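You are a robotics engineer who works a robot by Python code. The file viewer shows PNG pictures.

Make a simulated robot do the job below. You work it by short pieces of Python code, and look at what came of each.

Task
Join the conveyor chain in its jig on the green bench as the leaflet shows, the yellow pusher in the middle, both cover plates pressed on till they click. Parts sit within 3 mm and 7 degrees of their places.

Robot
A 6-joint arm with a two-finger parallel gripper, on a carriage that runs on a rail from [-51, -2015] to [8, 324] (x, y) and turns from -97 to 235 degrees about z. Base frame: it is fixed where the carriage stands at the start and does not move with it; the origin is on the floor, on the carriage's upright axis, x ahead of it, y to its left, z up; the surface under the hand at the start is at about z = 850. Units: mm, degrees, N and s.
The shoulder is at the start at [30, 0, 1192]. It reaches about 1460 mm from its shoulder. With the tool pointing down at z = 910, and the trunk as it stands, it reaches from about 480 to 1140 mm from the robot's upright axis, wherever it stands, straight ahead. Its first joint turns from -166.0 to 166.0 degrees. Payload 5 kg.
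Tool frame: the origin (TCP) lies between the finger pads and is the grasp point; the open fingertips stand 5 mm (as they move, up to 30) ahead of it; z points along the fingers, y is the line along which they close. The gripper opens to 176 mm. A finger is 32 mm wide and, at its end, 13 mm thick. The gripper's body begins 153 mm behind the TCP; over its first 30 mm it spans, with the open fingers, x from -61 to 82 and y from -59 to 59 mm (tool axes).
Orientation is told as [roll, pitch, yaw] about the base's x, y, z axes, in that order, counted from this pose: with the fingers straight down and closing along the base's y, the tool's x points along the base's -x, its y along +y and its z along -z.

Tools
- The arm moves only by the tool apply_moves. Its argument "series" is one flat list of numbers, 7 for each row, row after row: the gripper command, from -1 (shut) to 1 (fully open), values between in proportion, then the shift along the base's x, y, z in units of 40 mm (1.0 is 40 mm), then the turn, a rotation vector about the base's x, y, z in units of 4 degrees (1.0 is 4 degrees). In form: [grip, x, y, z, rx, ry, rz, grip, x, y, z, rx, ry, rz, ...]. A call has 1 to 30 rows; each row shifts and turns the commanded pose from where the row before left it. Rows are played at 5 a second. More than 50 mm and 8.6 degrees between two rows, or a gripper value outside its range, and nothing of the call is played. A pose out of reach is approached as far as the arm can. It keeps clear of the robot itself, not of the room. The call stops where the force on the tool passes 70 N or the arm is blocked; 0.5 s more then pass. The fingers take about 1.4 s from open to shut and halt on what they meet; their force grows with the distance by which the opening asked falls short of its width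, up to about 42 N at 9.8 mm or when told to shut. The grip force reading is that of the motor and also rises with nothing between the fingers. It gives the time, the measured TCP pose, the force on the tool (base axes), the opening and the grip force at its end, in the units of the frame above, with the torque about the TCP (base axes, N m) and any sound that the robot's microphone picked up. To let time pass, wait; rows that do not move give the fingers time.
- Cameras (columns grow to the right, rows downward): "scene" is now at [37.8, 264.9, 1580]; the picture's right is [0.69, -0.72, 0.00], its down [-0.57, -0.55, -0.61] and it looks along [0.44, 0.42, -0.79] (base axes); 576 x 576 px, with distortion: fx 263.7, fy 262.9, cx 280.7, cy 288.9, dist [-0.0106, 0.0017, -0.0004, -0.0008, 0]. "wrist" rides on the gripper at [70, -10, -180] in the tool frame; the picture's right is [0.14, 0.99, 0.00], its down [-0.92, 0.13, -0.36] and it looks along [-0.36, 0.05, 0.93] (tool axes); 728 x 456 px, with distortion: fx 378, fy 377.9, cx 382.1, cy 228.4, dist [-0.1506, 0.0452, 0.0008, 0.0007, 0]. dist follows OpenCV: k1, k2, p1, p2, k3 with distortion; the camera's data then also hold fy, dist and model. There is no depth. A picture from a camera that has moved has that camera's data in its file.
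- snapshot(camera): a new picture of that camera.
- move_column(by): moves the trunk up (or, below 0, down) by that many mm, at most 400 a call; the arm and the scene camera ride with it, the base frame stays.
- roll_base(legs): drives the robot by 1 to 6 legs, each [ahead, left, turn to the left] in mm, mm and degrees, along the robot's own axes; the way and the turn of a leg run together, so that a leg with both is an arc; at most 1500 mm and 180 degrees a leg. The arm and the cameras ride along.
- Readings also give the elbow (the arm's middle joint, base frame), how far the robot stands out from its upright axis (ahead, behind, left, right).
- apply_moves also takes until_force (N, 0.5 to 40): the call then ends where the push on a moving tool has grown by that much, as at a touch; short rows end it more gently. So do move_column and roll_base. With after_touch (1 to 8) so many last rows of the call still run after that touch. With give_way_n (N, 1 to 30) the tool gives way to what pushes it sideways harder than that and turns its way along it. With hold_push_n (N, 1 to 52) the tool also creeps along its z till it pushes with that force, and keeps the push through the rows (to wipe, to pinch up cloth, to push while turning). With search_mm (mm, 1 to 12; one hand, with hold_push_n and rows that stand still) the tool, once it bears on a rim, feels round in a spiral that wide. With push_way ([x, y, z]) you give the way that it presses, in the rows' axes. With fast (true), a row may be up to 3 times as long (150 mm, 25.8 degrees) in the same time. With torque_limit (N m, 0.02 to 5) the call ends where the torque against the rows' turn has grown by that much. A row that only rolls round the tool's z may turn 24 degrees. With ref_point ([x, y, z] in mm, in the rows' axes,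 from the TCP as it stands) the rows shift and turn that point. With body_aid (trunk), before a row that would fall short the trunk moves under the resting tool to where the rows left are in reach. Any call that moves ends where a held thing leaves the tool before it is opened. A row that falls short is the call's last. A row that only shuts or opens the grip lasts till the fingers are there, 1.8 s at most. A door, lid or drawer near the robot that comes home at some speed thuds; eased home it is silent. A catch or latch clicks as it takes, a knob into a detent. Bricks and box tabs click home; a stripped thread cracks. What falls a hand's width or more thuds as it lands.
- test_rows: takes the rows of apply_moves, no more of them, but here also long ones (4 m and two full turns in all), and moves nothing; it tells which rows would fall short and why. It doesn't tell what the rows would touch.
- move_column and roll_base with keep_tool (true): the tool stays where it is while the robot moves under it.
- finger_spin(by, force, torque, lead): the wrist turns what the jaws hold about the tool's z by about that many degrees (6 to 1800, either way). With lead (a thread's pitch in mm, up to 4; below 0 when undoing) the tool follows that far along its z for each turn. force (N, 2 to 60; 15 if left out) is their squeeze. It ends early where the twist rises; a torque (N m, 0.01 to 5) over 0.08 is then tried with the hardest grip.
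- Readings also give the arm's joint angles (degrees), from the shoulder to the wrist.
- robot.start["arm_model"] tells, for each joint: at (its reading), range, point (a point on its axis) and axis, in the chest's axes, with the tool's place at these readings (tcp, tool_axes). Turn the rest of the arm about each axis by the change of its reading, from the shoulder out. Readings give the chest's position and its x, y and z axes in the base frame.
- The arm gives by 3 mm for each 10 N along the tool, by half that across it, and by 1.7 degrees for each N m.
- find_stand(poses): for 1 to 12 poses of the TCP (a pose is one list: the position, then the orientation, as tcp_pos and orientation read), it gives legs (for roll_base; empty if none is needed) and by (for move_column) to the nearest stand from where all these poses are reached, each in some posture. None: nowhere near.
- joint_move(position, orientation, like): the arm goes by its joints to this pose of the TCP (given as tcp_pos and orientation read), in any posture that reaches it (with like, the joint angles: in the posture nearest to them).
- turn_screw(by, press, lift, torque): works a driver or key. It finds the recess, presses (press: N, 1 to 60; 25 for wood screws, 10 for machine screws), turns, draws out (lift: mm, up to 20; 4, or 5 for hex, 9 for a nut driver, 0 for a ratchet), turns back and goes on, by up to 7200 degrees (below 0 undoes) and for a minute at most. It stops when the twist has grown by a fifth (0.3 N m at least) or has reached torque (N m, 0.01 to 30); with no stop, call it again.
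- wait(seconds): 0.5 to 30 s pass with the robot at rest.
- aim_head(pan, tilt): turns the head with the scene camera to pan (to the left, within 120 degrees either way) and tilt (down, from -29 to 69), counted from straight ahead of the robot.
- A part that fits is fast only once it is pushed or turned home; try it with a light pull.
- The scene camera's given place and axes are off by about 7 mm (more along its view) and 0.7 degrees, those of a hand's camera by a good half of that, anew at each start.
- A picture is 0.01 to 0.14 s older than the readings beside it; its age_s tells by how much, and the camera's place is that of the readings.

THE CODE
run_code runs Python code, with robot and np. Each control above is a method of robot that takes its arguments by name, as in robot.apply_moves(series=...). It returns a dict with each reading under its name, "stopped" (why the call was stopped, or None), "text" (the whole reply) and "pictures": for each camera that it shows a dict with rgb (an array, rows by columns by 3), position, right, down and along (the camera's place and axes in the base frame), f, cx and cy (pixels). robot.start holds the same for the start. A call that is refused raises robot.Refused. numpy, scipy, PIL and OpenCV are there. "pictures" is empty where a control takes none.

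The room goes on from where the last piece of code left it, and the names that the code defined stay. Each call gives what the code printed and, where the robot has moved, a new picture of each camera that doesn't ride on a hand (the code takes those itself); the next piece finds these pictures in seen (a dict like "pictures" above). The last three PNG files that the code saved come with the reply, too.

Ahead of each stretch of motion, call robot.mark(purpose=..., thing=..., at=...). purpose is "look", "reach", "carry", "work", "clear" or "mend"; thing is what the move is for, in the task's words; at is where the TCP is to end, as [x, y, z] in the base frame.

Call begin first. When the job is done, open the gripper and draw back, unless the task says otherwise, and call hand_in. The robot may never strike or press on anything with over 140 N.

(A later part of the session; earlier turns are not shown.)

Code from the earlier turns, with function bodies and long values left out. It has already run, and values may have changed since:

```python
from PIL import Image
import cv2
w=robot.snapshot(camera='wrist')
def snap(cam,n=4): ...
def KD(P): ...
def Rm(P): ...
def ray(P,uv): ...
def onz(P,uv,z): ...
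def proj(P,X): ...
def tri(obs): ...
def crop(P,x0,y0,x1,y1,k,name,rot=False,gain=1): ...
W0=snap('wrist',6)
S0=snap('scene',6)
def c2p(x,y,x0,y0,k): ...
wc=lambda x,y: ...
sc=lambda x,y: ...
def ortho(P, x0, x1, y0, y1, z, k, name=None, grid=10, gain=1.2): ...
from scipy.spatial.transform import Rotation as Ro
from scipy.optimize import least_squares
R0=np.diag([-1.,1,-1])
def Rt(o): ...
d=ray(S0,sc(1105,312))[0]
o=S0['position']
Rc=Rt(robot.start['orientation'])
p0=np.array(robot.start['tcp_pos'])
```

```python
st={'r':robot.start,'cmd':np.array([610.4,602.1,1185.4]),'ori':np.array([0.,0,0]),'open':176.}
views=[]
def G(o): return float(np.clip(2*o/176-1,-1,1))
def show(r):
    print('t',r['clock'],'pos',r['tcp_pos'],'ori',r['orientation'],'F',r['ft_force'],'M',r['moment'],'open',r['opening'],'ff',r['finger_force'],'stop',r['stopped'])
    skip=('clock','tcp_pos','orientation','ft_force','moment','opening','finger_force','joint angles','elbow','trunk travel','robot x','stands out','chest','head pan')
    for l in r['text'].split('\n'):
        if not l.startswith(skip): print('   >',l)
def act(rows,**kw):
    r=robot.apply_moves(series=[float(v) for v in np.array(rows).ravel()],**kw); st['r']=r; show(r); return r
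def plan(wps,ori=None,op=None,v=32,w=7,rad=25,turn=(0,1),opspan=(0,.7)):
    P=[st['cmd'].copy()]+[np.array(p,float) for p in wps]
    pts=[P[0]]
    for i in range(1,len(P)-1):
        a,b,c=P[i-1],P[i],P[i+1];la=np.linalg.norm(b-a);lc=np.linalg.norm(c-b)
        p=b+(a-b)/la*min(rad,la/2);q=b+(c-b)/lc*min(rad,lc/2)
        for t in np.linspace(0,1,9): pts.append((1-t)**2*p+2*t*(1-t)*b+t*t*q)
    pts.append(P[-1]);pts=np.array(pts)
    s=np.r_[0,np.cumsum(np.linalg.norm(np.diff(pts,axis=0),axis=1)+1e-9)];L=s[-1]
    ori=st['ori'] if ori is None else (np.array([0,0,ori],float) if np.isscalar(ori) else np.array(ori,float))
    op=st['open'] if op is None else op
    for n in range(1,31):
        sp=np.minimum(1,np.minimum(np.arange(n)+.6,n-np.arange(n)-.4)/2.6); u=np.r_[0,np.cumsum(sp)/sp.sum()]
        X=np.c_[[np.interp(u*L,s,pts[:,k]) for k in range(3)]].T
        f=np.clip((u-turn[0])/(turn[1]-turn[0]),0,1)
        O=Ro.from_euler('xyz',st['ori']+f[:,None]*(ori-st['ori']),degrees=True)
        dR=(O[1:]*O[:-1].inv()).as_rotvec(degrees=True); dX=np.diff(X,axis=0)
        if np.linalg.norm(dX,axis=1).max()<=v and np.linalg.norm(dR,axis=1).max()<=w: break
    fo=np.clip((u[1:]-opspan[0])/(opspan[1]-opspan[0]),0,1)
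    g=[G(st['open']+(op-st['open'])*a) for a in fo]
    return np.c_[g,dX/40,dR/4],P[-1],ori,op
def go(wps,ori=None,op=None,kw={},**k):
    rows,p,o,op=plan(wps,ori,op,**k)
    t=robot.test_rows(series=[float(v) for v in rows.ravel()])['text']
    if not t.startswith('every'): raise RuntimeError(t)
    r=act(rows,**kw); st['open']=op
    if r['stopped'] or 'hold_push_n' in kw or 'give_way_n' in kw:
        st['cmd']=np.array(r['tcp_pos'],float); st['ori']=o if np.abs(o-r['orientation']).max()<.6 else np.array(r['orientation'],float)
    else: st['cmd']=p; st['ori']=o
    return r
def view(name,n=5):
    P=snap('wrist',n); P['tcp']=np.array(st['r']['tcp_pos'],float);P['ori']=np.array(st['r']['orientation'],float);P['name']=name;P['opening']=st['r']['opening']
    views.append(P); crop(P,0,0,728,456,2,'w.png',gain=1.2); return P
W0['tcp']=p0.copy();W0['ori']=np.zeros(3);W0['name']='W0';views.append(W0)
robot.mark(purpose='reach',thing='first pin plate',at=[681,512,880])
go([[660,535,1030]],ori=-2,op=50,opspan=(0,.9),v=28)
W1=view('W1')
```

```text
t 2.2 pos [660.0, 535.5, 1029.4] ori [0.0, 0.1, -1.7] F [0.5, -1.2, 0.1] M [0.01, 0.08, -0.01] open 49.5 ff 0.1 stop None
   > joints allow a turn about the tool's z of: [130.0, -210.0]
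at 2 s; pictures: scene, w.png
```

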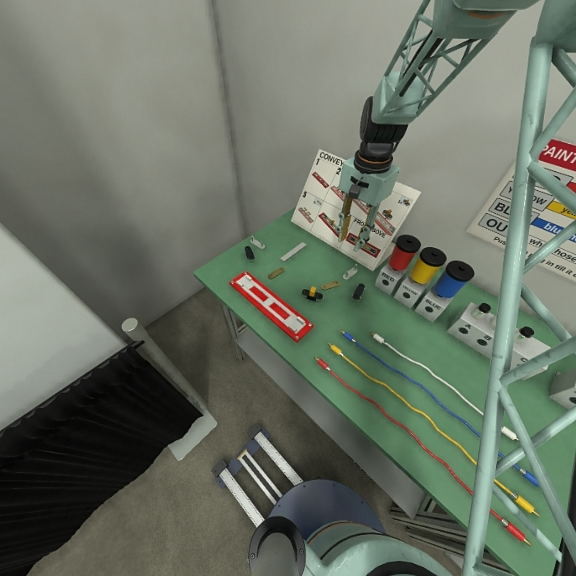

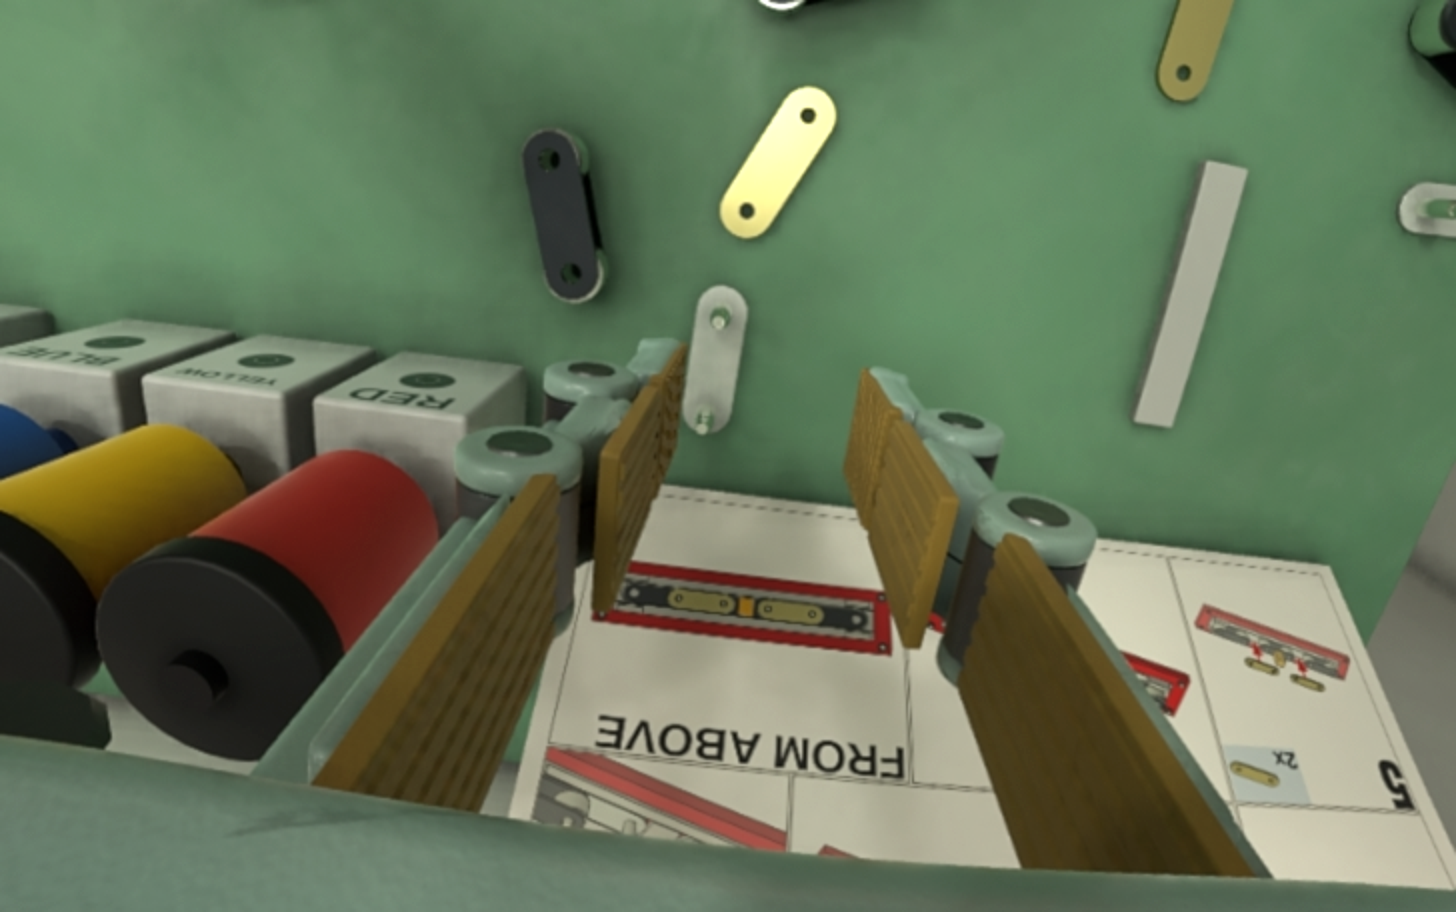

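```python
from scipy.ndimage import map_coordinates, gaussian_filter1d
for P in views:
    Rc=Rt(P['ori']);print(Rc.T@(P['position']-P['tcp']), (Rc.T@Rm(P).T).T.round(4).tolist())
def stad(x,y,th,z,p,r,n=60):
    # outline points and outward normals
    a=np.linspace(-np.pi/2,np.pi/2,n//4); s=np.linspace(-p/2,p/2,n//4+2)[1:-1]
    L=np.r_[np.c_[p/2+r*np.cos(a),r*np.sin(a)],np.c_[-s,np.full(len(s),r)],np.c_[-p/2-r*np.cos(a),-r*np.sin(a)],np.c_[s,np.full(len(s),-r)]]
    N=np.r_[np.c_[np.cos(a),np.sin(a)],np.c_[0*s,0*s+1],np.c_[-np.cos(a),-np.sin(a)],np.c_[0*s,0*s-1]]
    return loc2w(L,x,y,th,z),loc2w(N,0,0,th,0)
def loc2w(L,x,y,th,z):
    L=np.array(L,float).reshape(-1,2);c,s=np.cos(np.radians(th)),np.sin(np.radians(th))
    return np.c_[x+c*L[:,0]-s*L[:,1],y+s*L[:,0]+c*L[:,1],np.zeros(len(L))+z]
def w2loc(X,x,y,th):
    X=np.array(X).reshape(-1,3);c,s=np.cos(np.radians(th)),np.sin(np.radians(th))
    return np.c_[c*(X[:,0]-x)+s*(X[:,1]-y),-s*(X[:,0]-x)+c*(X[:,1]-y)]
def lin(P): return (P['rgb']/255.)**2.2
def edges(P,X,N,rng=4,minc=12,chan=None):
    u=proj(P,X).reshape(-1,2);T=np.cross(N,[0,0,1.]);t=proj(P,X+.3*T).reshape(-1,2)-u;n=np.c_[t[:,1],-t[:,0]];n/=np.linalg.norm(n,axis=1)[:,None]
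    n*=np.sign((n*(proj(P,X+.3*N).reshape(-1,2)-u)).sum(1))[:,None]
    ts=np.arange(-rng-2,rng+2.01,.1);im=P['rgb'].astype(float);out=[];idx=[]
    for i in range(len(u)):
        q=u[i]+ts[:,None]*n[i]
        if q.min()<1 or q[:,0].max()>im.shape[1]-2 or q[:,1].max()>im.shape[0]-2: continue
        v=np.array([map_coordinates(im[...,c],[q[:,1],q[:,0]],order=1) for c in range(3)])
        dv=gaussian_filter1d(v,6,axis=1,order=1)*10
        g=np.linalg.norm(dv,axis=0) if chan is None else -(np.array(chan)@dv)
        k=np.argmax(g[20:-20])+20
        if g[k]<minc or k<=20 or k>=len(ts)-21: continue
        dk=.5*(g[k-1]-g[k+1])/(g[k-1]-2*g[k]+g[k+1]-1e-12)
        out.append(u[i]+(ts[k]+.1*dk)*n[i]);idx.append(i)
    return np.array(out).reshape(-1,2),np.array(idx,int)
def sd_stad(L,p,r): return np.hypot(np.maximum(np.abs(L[:,0])-p/2,0),L[:,1])-r
def fitstad(P,x,y,th,z,p=50,r=12,free=True,chan=None,sel=None,rngs=(7,3,2),minc=10):
    q=np.array([x,y,th,p,r],float)
    for rng in rngs:
        X,N=stad(*q[:3],z,q[3],q[4],100)
        if sel is not None:
            m=sel(w2loc(X,*q[:3]));X=X[m];N=N[m]
        e,_=edges(P,X,N,rng,minc,chan);E=onz(P,e,z)
        f=lambda a:sd_stad(w2loc(E,*a[:3]),*(a[3:] if free else (p,r)))
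        s=least_squares(f,q if free else q[:3],loss='cauchy',f_scale=.3);q[:len(s.x)]=s.x
    return q,e,np.median(np.abs(s.fun))
def overlay(P,lines,box,k,name,dots=None,gain=1.2):
    x0,y0,x1,y1=box
    im=cv2.resize(np.clip(P['rgb'][y0:y1,x0:x1]*float(gain),0,255).astype(np.uint8),None,fx=k,fy=k,interpolation=cv2.INTER_CUBIC)
    T=lambda u:np.round(((np.array(u).reshape(-1,2)-[x0,y0]+.5)*k-.5)*16).astype(np.int32)
    for X in lines: cv2.polylines(im,[T(proj(P,X))],True,(0,80,255),1,cv2.LINE_AA,4)
    if dots is not None:
        for u in T(dots): cv2.circle(im,tuple(int(a) for a in u),24,(255,0,255),-1,cv2.LINE_AA,4)
    Image.fromarray(im).save(name)
for z in [848,853,858]:
  for P in (W0,W1):
    print(z,P['name'],'pinB',fitstad(P,681,512,-3,z)[::2],'cov2',fitstad(P,586,532,-27,z)[::2])
crop(W1,250,30,450,230,6,'a.png')
crop(W1,290,270,460,340,9,'b.png',True,1.4)
```

```text
[  70.3  -10.2 -181.6] [[0.1391, 0.9903, -0.001], [-0.923, 0.1293, -0.3626], [-0.3589, 0.0513, 0.9319]]
[  69.83  -10.67 -181.58] [[0.1379, 0.9905, -0.0023], [-0.9232, 0.1277, -0.3626], [-0.3588, 0.0521, 0.932]]
848 W0 pinB (array([682.45, 511.06,  -3.79,  50.71,  12.16]), np.float64(0.10790990984452797)) cov2 (array([304.05, 670.14, -26.25, 661.1 ,  12.59]), np.float64(0.3169173672316301))
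848 W1 pinB (array([682.19, 512.52,  -3.71,  50.72,  12.25]), np.float64(0.08633075614245733)) cov2 (array([585.94, 532.8 , -27.12,  50.45,  12.43]), np.float64(0.0357857444549845))
853 W0 pinB (array([681.08, 511.84,  -3.8 ,  50.22,  12.05]), np.float64(0.10684994929618963)) cov2 (array([369.64, 639.14, -26.43, 514.62,  12.36]), np.float64(0.16756934955707692))
853 W1 pinB (array([680.92, 512.72,  -3.71,  50.02,  12.08]), np.float64(0.08535171492984972)) cov2 (array([586.  , 532.72, -27.12,  49.75,  12.26]), np.float64(0.03527878291749875))
858 W0 pinB (array([679.71, 512.61,  -3.8 ,  49.73,  11.93]), np.float64(0.10581875889114833)) cov2 (array([585.68, 532.15, -26.87,  31.  ,  12.19]), np.float64(0.06960966971790938))
858 W1 pinB (array([679.66, 512.92,  -3.71,  49.32,  11.91]), np.float64(0.08438569796945039)) cov2 (array([586.05, 532.63, -27.12,  49.06,  12.09]), np.float64(0.03478055519781886))
at 2 s; pictures: a.png, b.png
```

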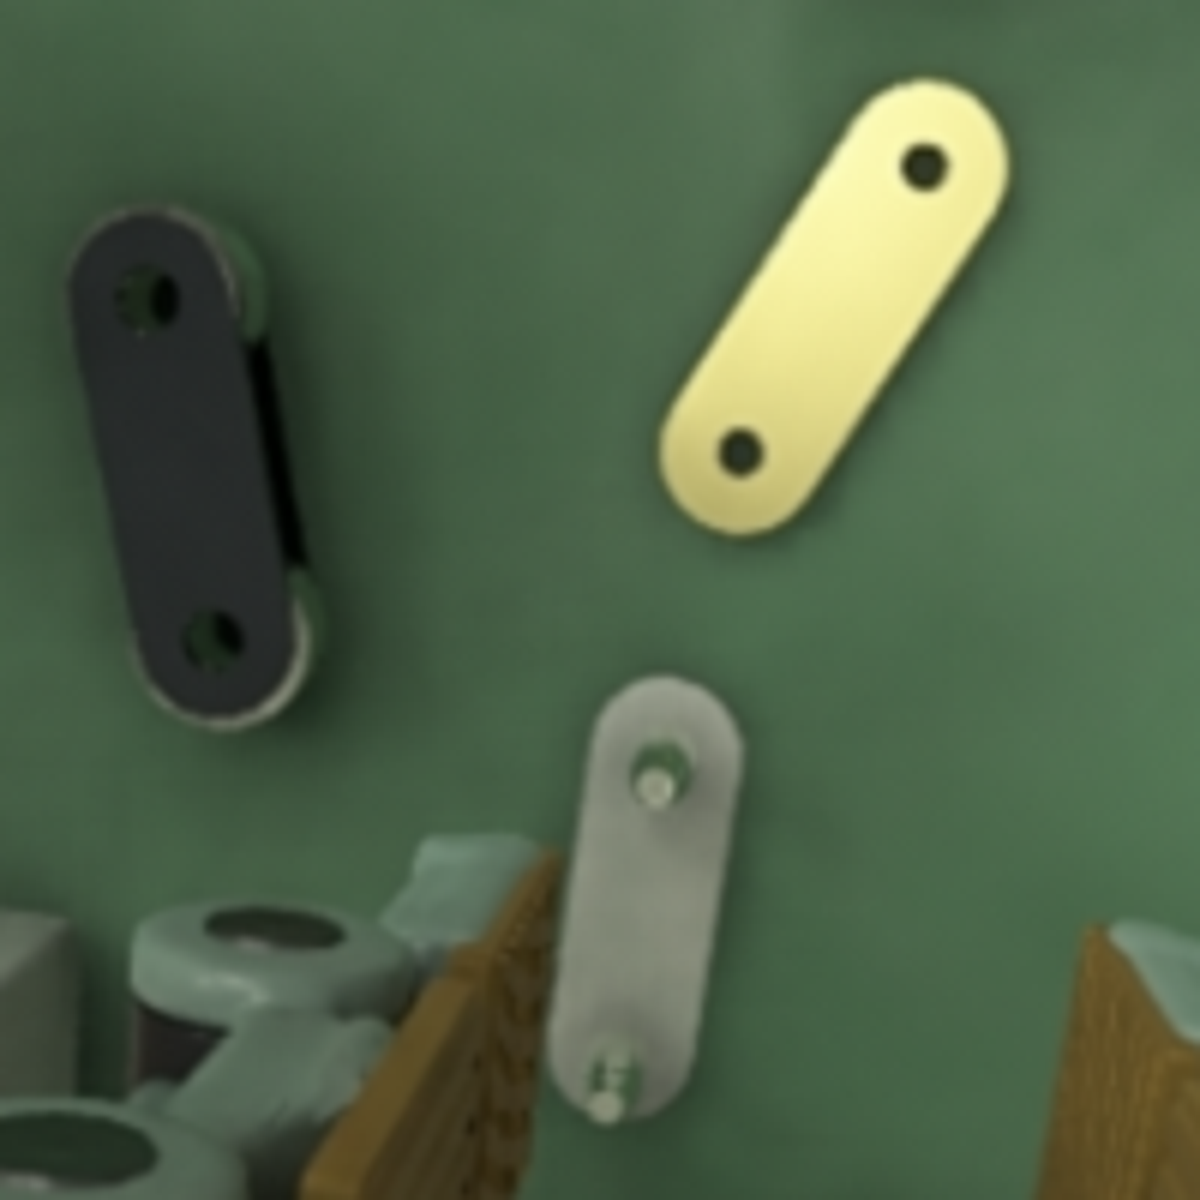

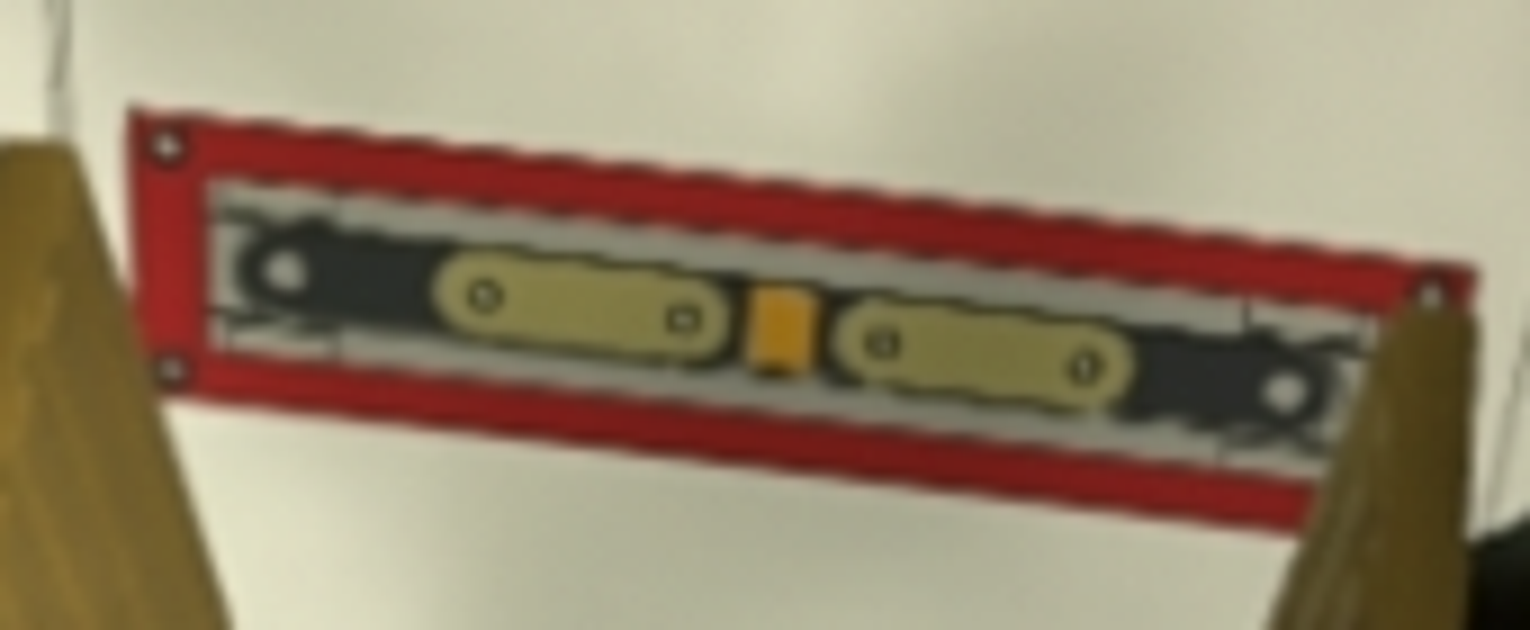

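```python
go([[680,514,965],[681,513,915]],ori=-3.7,op=38,v=25)
W2=view('W2')
for z in [848,853,858]:
    print(z,'pinB',fitstad(W2,681,513,-3.7,z)[::2],'cov2',fitstad(W2,586,532.7,-27,z,free=False)[::2])
crop(W2,300,120,470,300,7,'a.png',gain=1.4)
P=W2;Rc=Rt(P['ori']);print(Rc.T@(P['position']-P['tcp']), (Rc.T@Rm(P).T).T.round(4).tolist())
```

```text
t 4.2 pos [682.9, 513.2, 915.3] ori [0.0, 0.2, -3.5] F [0.8, 0.5, -0.7] M [-0.03, 0.05, 0.01] open 38.7 ff 0.0 stop None
   > joints allow a turn about the tool's z of: [130.0, -210.0]
848 pinB (array([681.03, 513.01,  -3.57,  51.16,  12.23]), np.float64(0.049351058535005876)) cov2 (array([585.07, 533.22, -27.63,  50.  ,  12.  ]), np.float64(0.26212263100501154))
853 pinB (array([679.66, 512.9 ,  -3.57,  50.13,  11.99]), np.float64(0.04873541021123806)) cov2 (array([584.84, 532.85, -27.18,  50.  ,  12.  ]), np.float64(0.15149876820194397))
858 pinB (array([678.28, 512.79,  -3.57,  49.1 ,  11.74]), np.float64(0.04812458337241665)) cov2 (array([584.66, 532.64, -26.95,  50.  ,  12.  ]), np.float64(0.04885619236602956))
[  70.47   -9.78 -181.36] [[0.1376, 0.9905, -0.0024], [-0.9239, 0.1275, -0.3606], [-0.3569, 0.052, 0.9328]]
at 4 s; pictures: scene, w.png, a.png
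```

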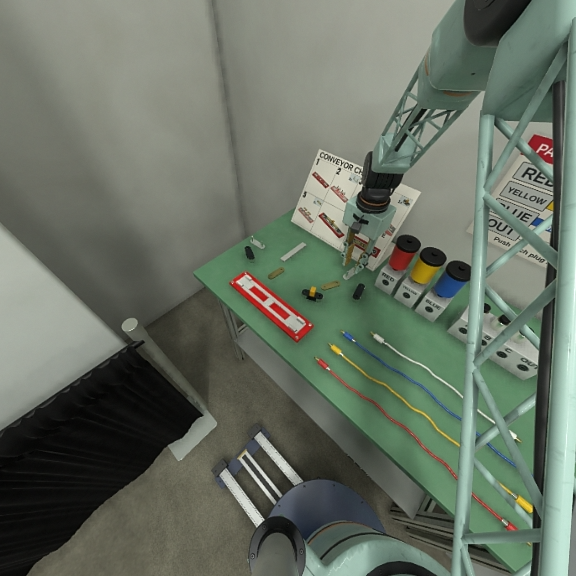

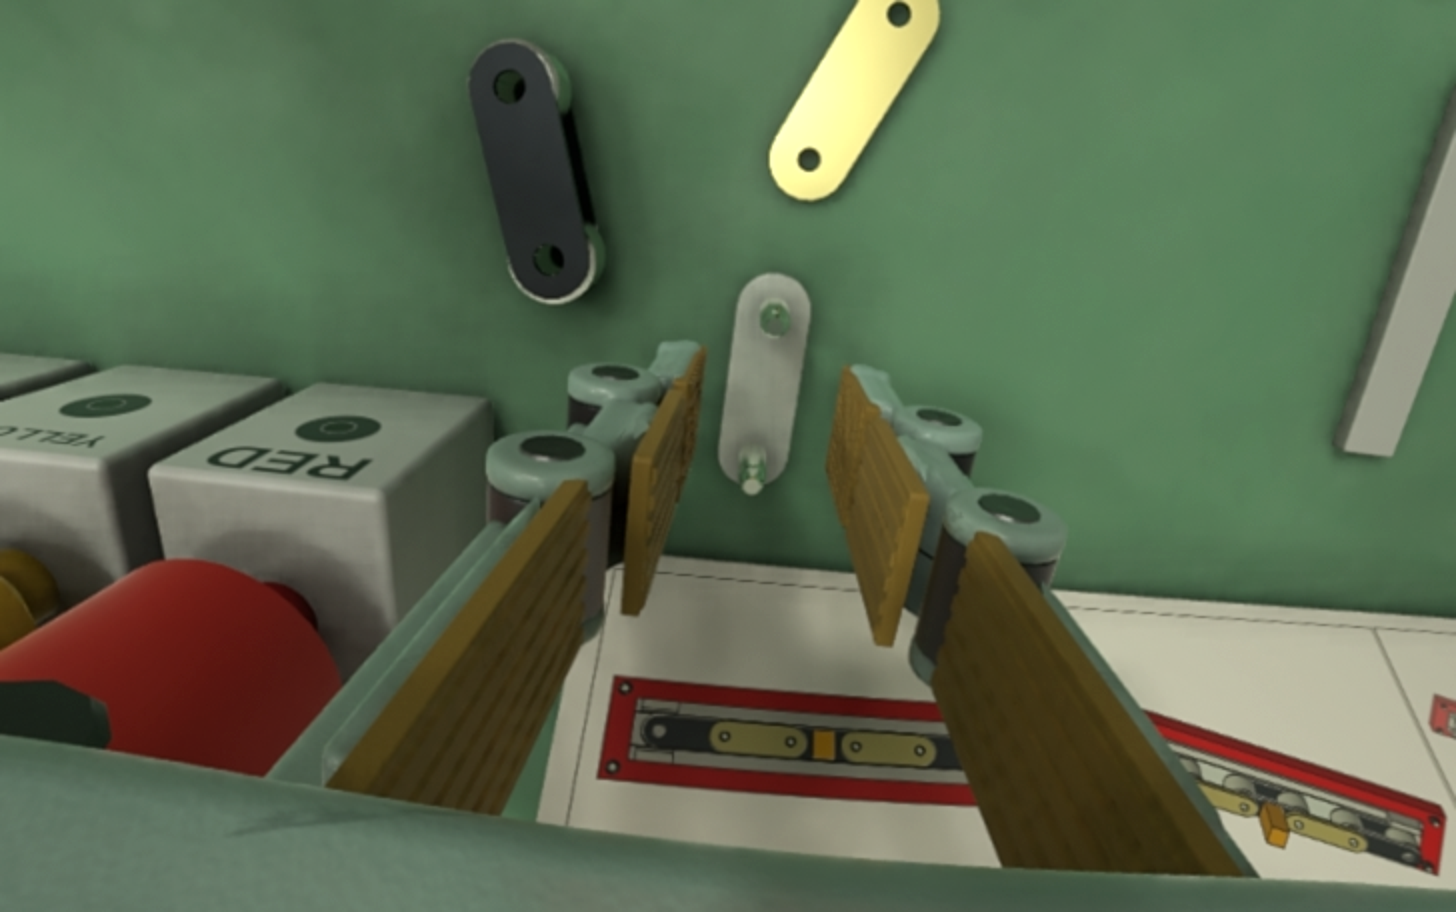

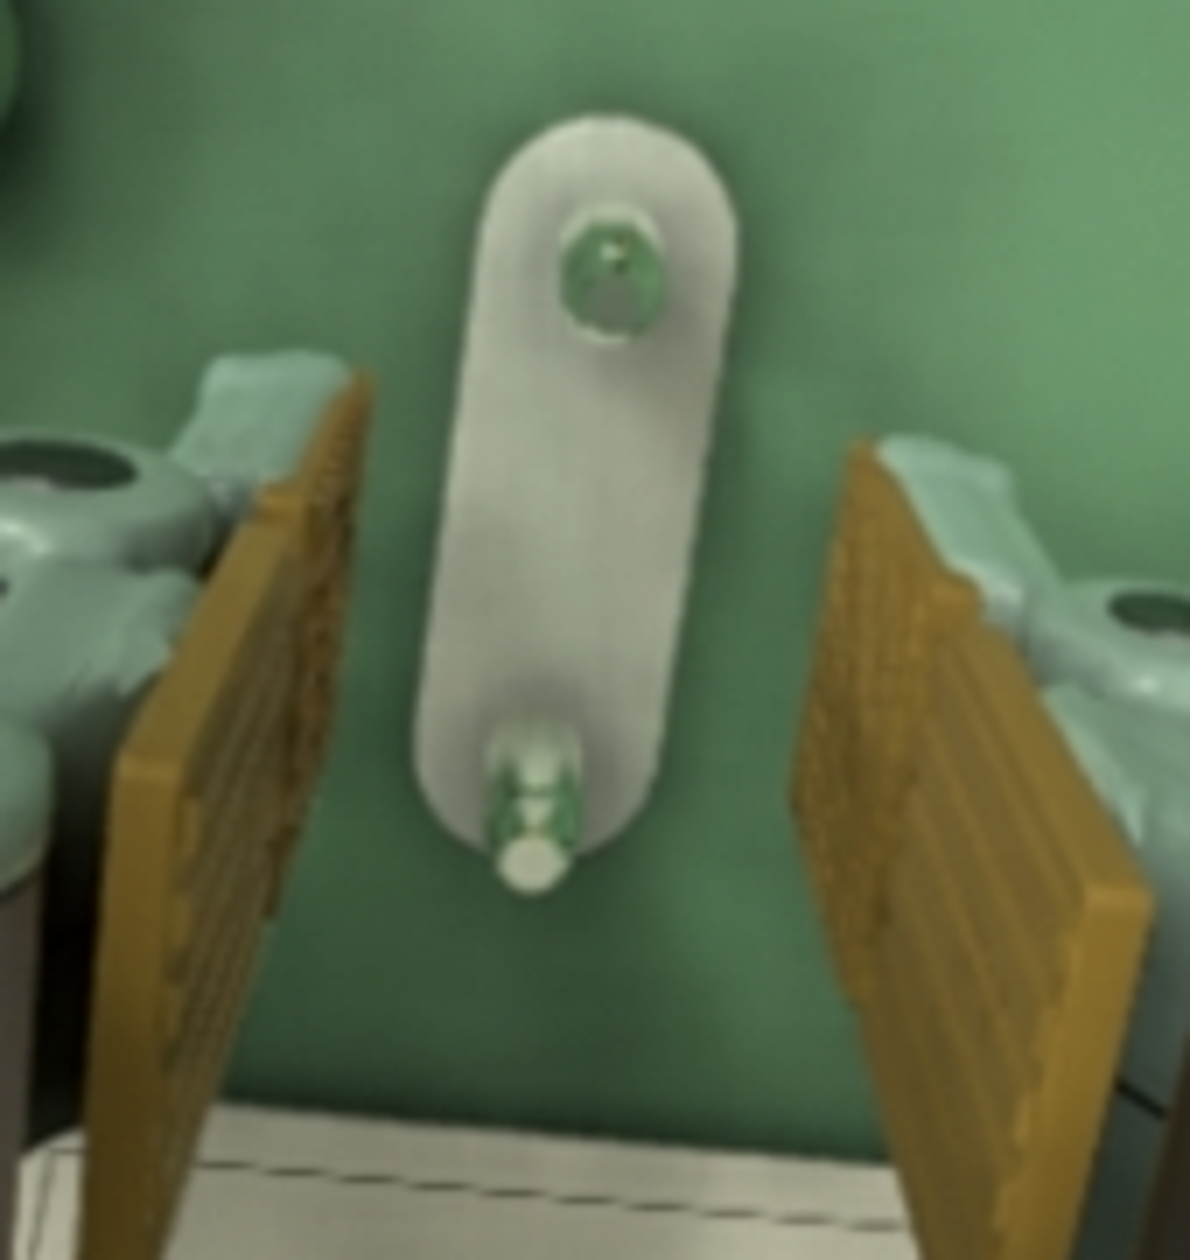

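```python
Rct0=np.mean([Rt(P['ori']).T@Rm(P).T for P in views],0);U,_,Vt=np.linalg.svd(Rct0);Rct0=U@Vt
tct0=np.mean([Rt(P['ori']).T@(P['position']-P['tcp']) for P in views],0)
def toolcam(P,Rct=None,tct=None):
    Q=dict(P);Rct=Rct0 if Rct is None else Rct;Q['position']=tct0 if tct is None else tct;Q['right'],Q['down'],Q['along']=Rct.T;return Q
T=toolcam(W2)
uv=[c2p(*p,300,120,7) for p in [(375,374),(335,730),(850,442),(788,797)]]
for z in (20,25,30): print(onz(T,uv,z))
T=toolcam(W0);uv=[c2p(*p,0,0,2) for p in [(433,333),(432,457),(1107,428),(1075,532)]]
for z in (0,5): print(onz(T,uv,z))
# pin tip
print(tri([(W2,c2p(531,866,300,120,7)),(W1,c2p(605,1107,250,30,6)),(W0,wc(301,815))]))
q=fitstad(W2,681,513,-3.7,853)[0];print(loc2w([[25,0]],*q[:3],853))
for z in (875,880,885):print(onz(W2,c2p(531,866,300,120,7),z))
print(st['r']['text'])
for i in range(3):
    p=robot.snapshot(camera='wrist')['pictures']['wrist'];print(p['position'],p['along'].tolist())
```

```text
[[ 22.59 -19.07  20.  ]
 [ -7.2  -18.98  20.  ]
 [ 22.32  18.39  20.  ]
 [ -7.93  18.53  20.  ]]
[[ 21.41 -19.29  25.  ]
 [ -9.12 -19.2   25.  ]
 [ 21.13  19.1   25.  ]
 [ -9.87  19.24  25.  ]]
[[ 20.23 -19.51  30.  ]
 [-11.04 -19.42  30.  ]
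 [ 19.95  19.81  30.  ]
 [-11.81  19.96  30.  ]]
[[ 22.09 -86.85   0.  ]
 [-11.56 -87.55   0.  ]
 [ 20.95  87.45   0.  ]
 [ -9.64  87.56   0.  ]]
[[ 20.77 -88.96   5.  ]
 [-13.81 -89.68   5.  ]
 [ 19.59  90.14   5.  ]
 [-11.84  90.25   5.  ]]
(array([704.1 , 511.05, 885.24]), [0.76, 0.56, 0.38])
[[704.61 511.34 853.  ]]
[707.69 511.44 875.  ]
[705.55 511.35 880.  ]
[703.41 511.27 885.  ]
clock: 4.2
tcp_pos: [682.9, 513.2, 915.3]
orientation: [0.0, 0.2, -3.5]
ft_force: [0.8, 0.5, -0.7]
moment: [-0.03, 0.05, 0.01]
opening: 38.7
finger_force: 0.0
joint angles: [-38.1, 47.7, 0.0, 95.2, 0.4, 37.3, 41.3]
elbow: [432.3, 316.9, 1597.8]
joints allow a turn about the tool's z of: [130.0, -210.0]
trunk travel left (down, up): [-159.0, 191.0]
robot x, y, heading: [0.5, -2.2, -0.0]
stands out: [756.0, 247.0, 583.0, 2248.0]
chest position: [0.4, -0.9, 1192.2]
chest axes: [[1.0, 0.0, 0.0], [0.0, 1.0, 0.0], [0.0, 0.0, 1.0]]
head pan, tilt: [43.6, 52.4]
[ 612.6  507.7 1096.9] [0.3562, 0.0303, -0.934]
[ 612.6  507.7 1096.9] [0.3562, 0.0303, -0.934]
[ 612.6  507.7 1096.9] [0.3562, 0.0303, -0.934]
at 4 s; pictures: none, as the robot has not moved
```

```python
robot.mark(purpose='reach',thing='first pin plate',at=[685,512.5,877])
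go([[684.5,512.5,885]],ori=-3.7,op=33,v=15)
W3=view('W3')
print(fitstad(W3,680,513,-3.7,853)[::2])
g=G(33)
r=act([[g,0,0,-1/40,0,0,0]]*14,until_force=3)
W4=view('W4')
print(fitstad(W4,680,513,-3.7,853)[::2])
crop(W4,300,120,470,300,7,'a.png',gain=1.4)
```

```text
t 5.4 pos [684.6, 512.2, 885.2] ori [0.0, 0.2, -3.5] F [-0.5, -0.2, 0.8] M [0.04, -0.01, -0.02] open 34.7 ff 0.1 stop None
   > joints allow a turn about the tool's z of: [130.0, -210.0]
(array([677.58, 511.66,  -3.59,  49.59,  11.91]), np.float64(0.054943692290031265))
t 7.6 pos [685.1, 513.6, 879.1] ori [-0.1, 0.1, -3.5] F [-0.5, -0.2, 0.4] M [0.01, -0.01, -0.01] open 31.9 ff 0.0 stop stopped in row 8: the force on the tool changed by as much as was asked; the commanded pose now lies on the row's line, as far along as the tool got
   > joints allow a turn about the tool's z of: [130.0, -210.0]
   > stopped in row 8: the force on the tool changed by as much as was asked; the commanded pose now lies on the row's line, as far along as the tool got
(array([678.39, 512.46,  -3.67,  49.92,  11.96]), np.float64(0.06414515535430354))
at 8 s; pictures: scene, w.png, a.png
```

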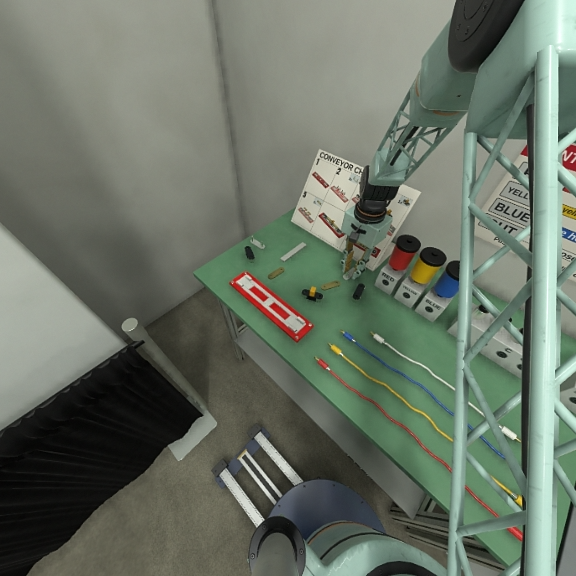

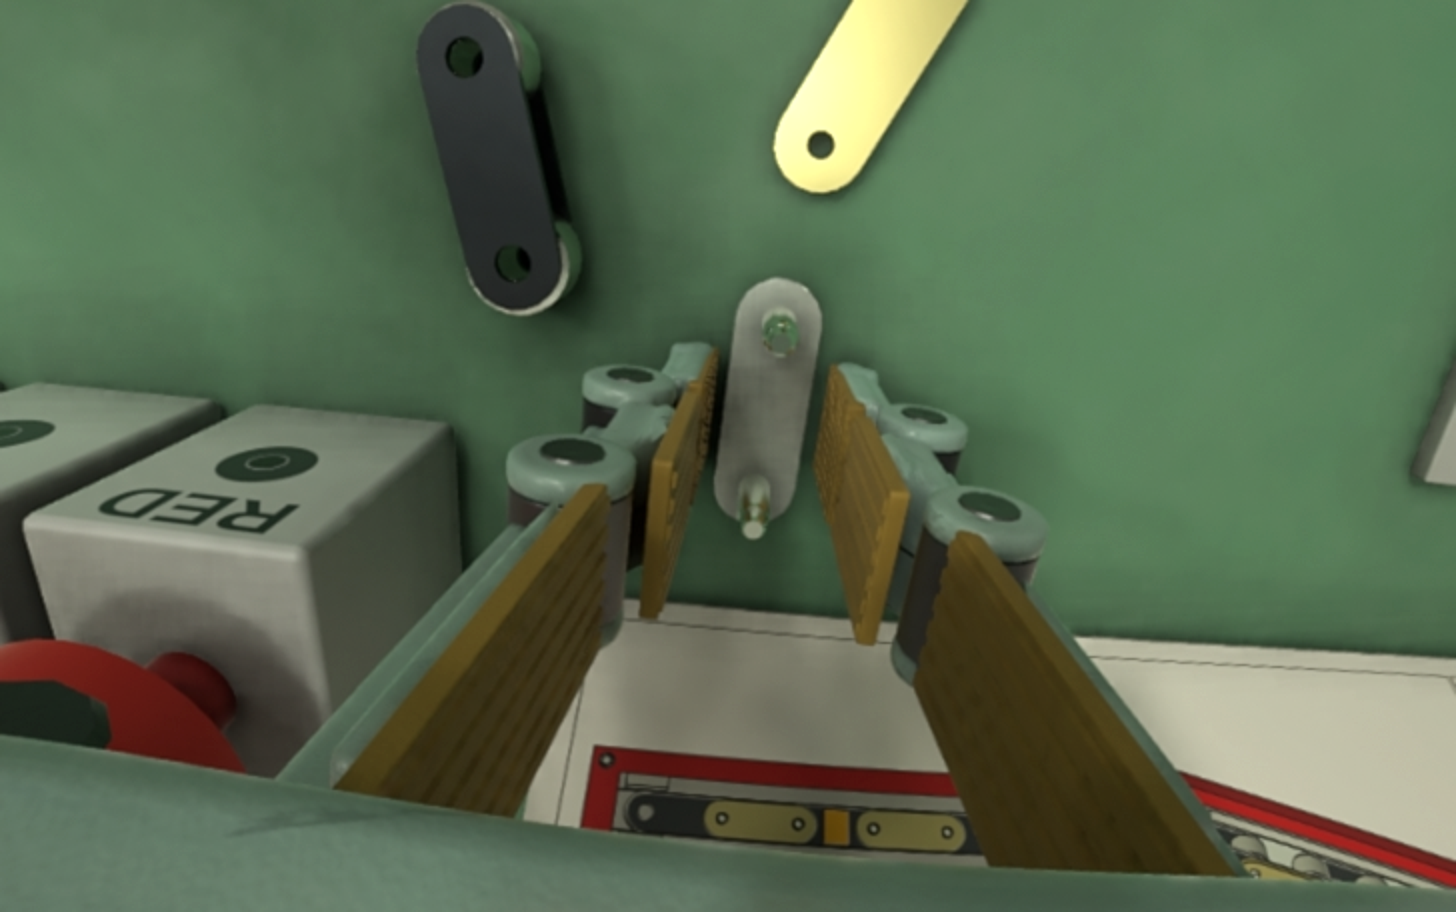

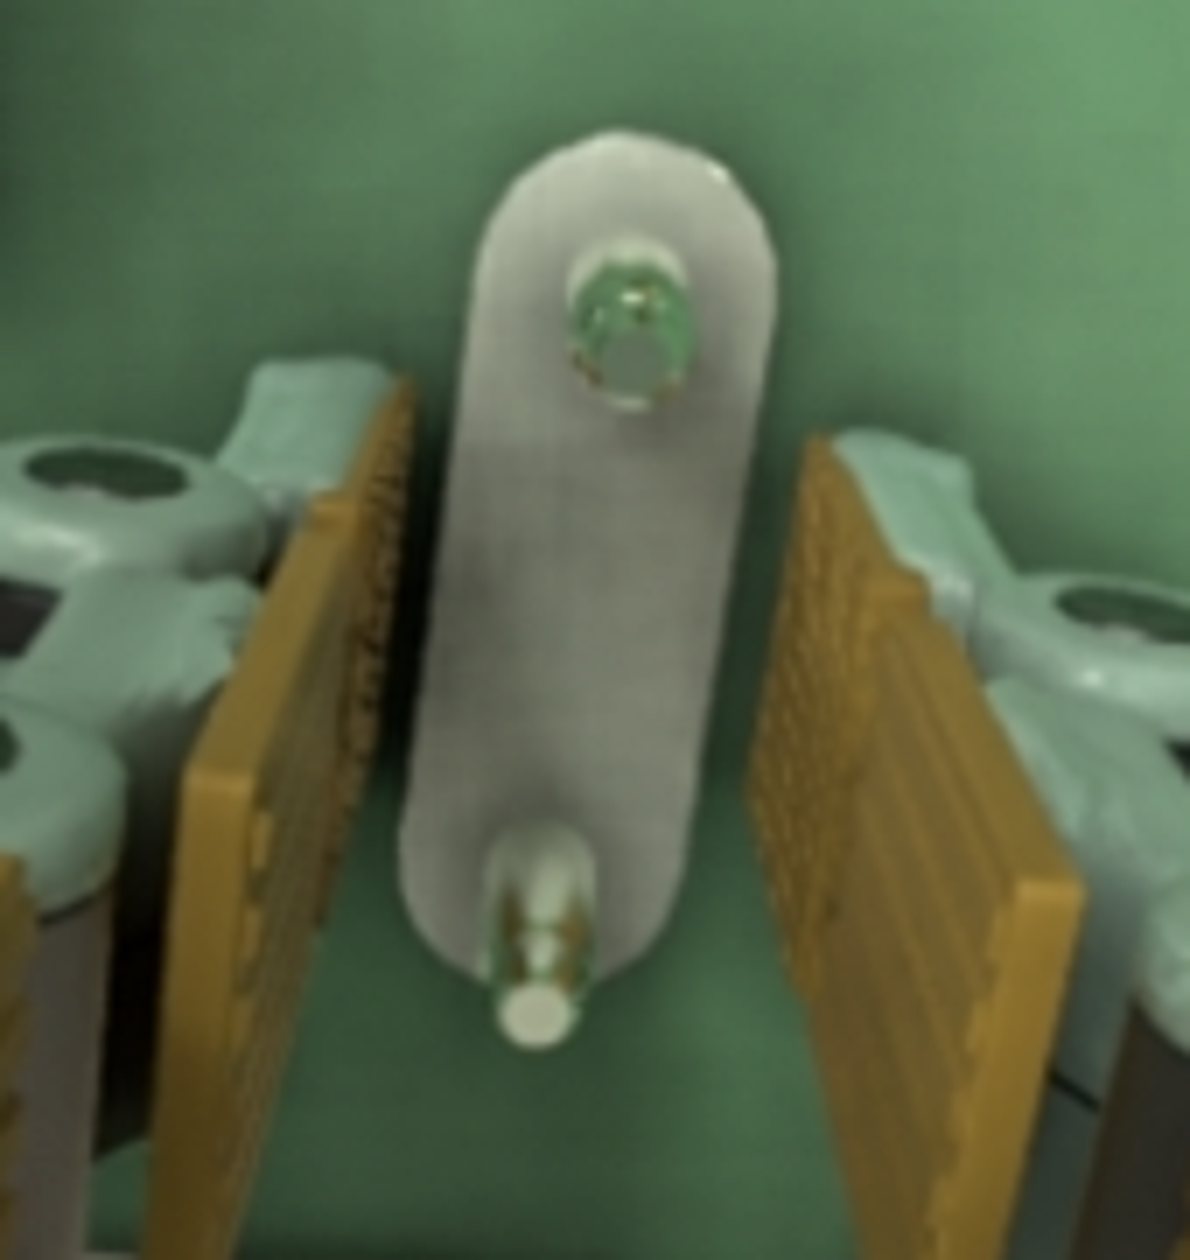

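```python
def camat(P,pos,ori,Rct=None,tct=None):
    Rct=Rct0 if Rct is None else Rct;tct=tct0 if tct is None else tct
    Q=dict(P);R=Rt(ori);Q['position']=np.array(pos)+R@tct;Q['right'],Q['down'],Q['along']=(R@Rct).T;return Q
cm=[([610.4,602.1,1185.4],0),([660,535,1030],-2),([681,513,915],-3.7),([684.5,512.5,885],-3.7),([684.5,512.5,879.1],-3.7)]
for P,(p,yw) in zip(views,cm):
    P['cmd']=np.array(p,float);P['cori']=np.array([0,0,yw],float)
    Rc=Rt(P['ori'])
    print(P['name'],fitstad(camat(P,p,[0,0,yw]),679,512,-3.7,853)[0],P['tcp']-p,Rc.T@(P['position']-P['tcp']),Ro.from_matrix(Rm(P).T@Rct0.T@R0).as_euler('xyz',degrees=True),P['ori'])
crop(W1,560,0,728,130,8,'a.png',gain=1.4)
crop(W0,545,45,625,155,11,'b.png',gain=1.4)
```

```text
W0 [680.64 512.19  -3.84  50.17  12.04] [0. 0. 0.] [  70.3  -10.2 -181.6] [-0.05 -0.05  0.05] [0. 0. 0.]
W1 [680.67 512.41  -3.99  50.12  12.1 ] [ 0.   0.5 -0.6] [  69.83  -10.67 -181.58] [ 0.03  0.06 -1.72] [ 0.   0.1 -1.7]
W2 [678.56 512.15  -3.73  50.22  11.98] [1.9 0.2 0.3] [  70.47   -9.78 -181.36] [ 0.02  0.28 -3.53] [ 0.   0.2 -3.5]
W3 [678.21 512.87  -3.81  49.94  11.97] [ 0.1 -0.3  0.2] [  70.2   -10.87 -180.26] [-0.07  0.26 -3.47] [ 0.   0.2 -3.5]
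W4 [678.77 512.28  -3.86  50.19  12.01] [0.6 1.1 0. ] [  70.58  -11.23 -180.66] [-0.06  0.16 -3.5 ] [-0.1  0.1 -3.5]
at 8 s; pictures: a.png, b.png
```

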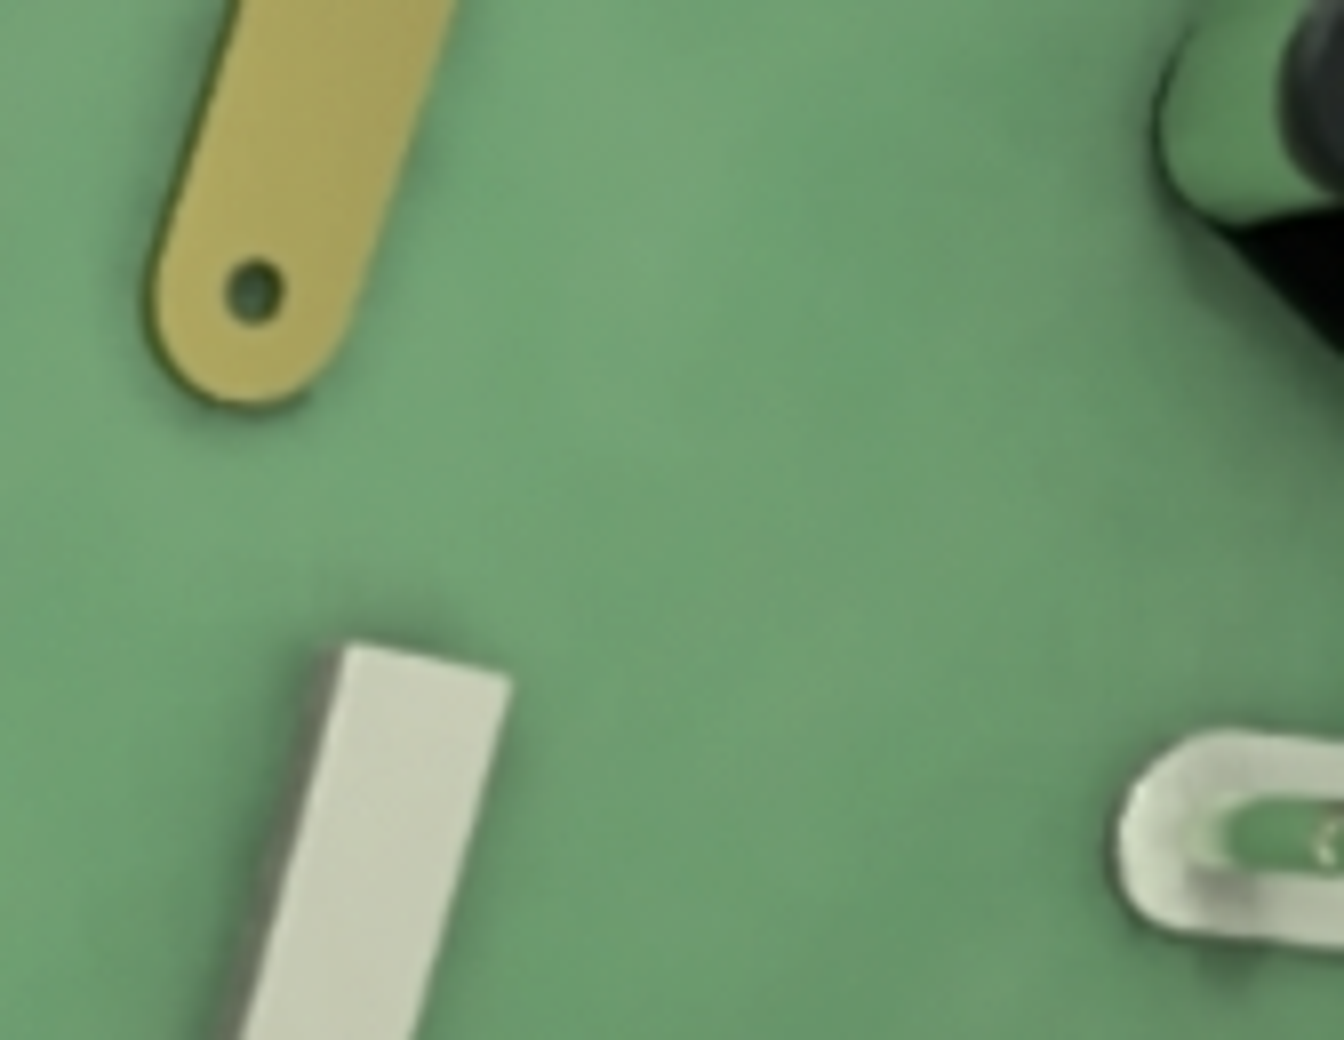

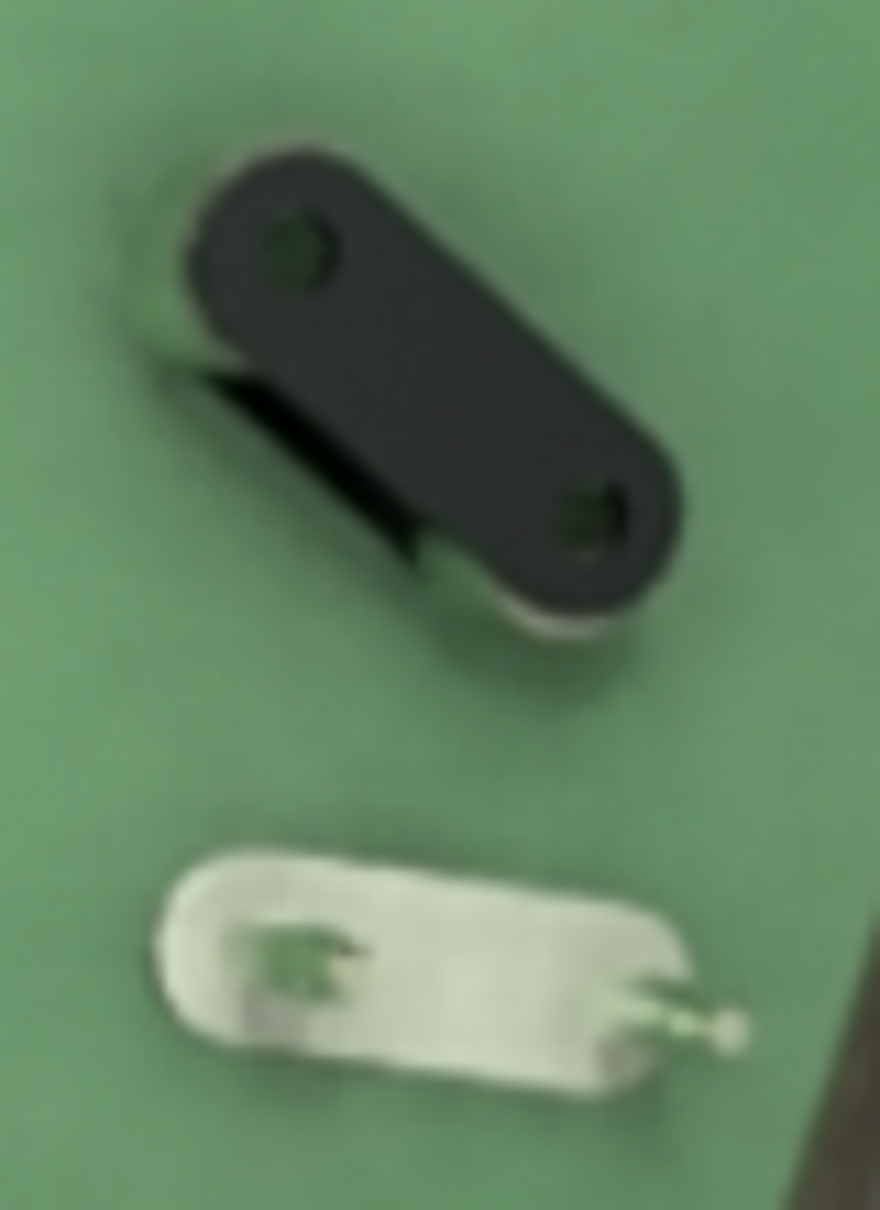

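```python
def view(name,n=5):
    P=snap('wrist',n); P['tcp']=np.array(st['r']['tcp_pos'],float);P['ori']=np.array(st['r']['orientation'],float);P['name']=name;P['opening']=st['r']['opening']
    P['cmd']=st['cmd'].copy();P['cori']=st['ori'].copy()
    views.append(P); crop(P,0,0,728,456,2,'w.png',gain=1.2); return P
def tcpcam(P): return P['position']-Rm(P).T@Rct0.T@tct0
print([tcpcam(P) for P in views])
r=act([[G(29),0,0,.6/40,0,0,0],[G(18),0,0,0,0,0,0]])
st['cmd']=np.array([684.5,512.5,879.3]);st['open']=18
W5=view('W5')
print(tcpcam(W5),fitstad(camat(W5,st['cmd'],st['ori']),679,512.5,-3.7,853)[::2])
crop(W5,300,120,470,300,7,'a.png',gain=1.4)
```

```text
[array([ 610.43,  602.02, 1185.55]), array([ 660.48,  535.1 , 1029.51]), array([682.41, 513.71, 915.04]), array([684.37, 511.37, 883.86]), array([684.48, 512.75, 878.19])]
t 8.4 pos [684.4, 511.8, 880.0] ori [-0.1, 0.1, -3.5] F [0.4, 1.1, -0.3] M [-0.01, -0.04, 0.0] open 23.7 ff 23.5 stop None
   > joints allow a turn about the tool's z of: [130.0, -210.0]
[684.54 512.02 879.71] (array([678.89, 512.8 ,  -3.88,  50.34,  11.98]), np.float64(0.07385911906656517))
at 8 s; pictures: scene, w.png, a.png
```

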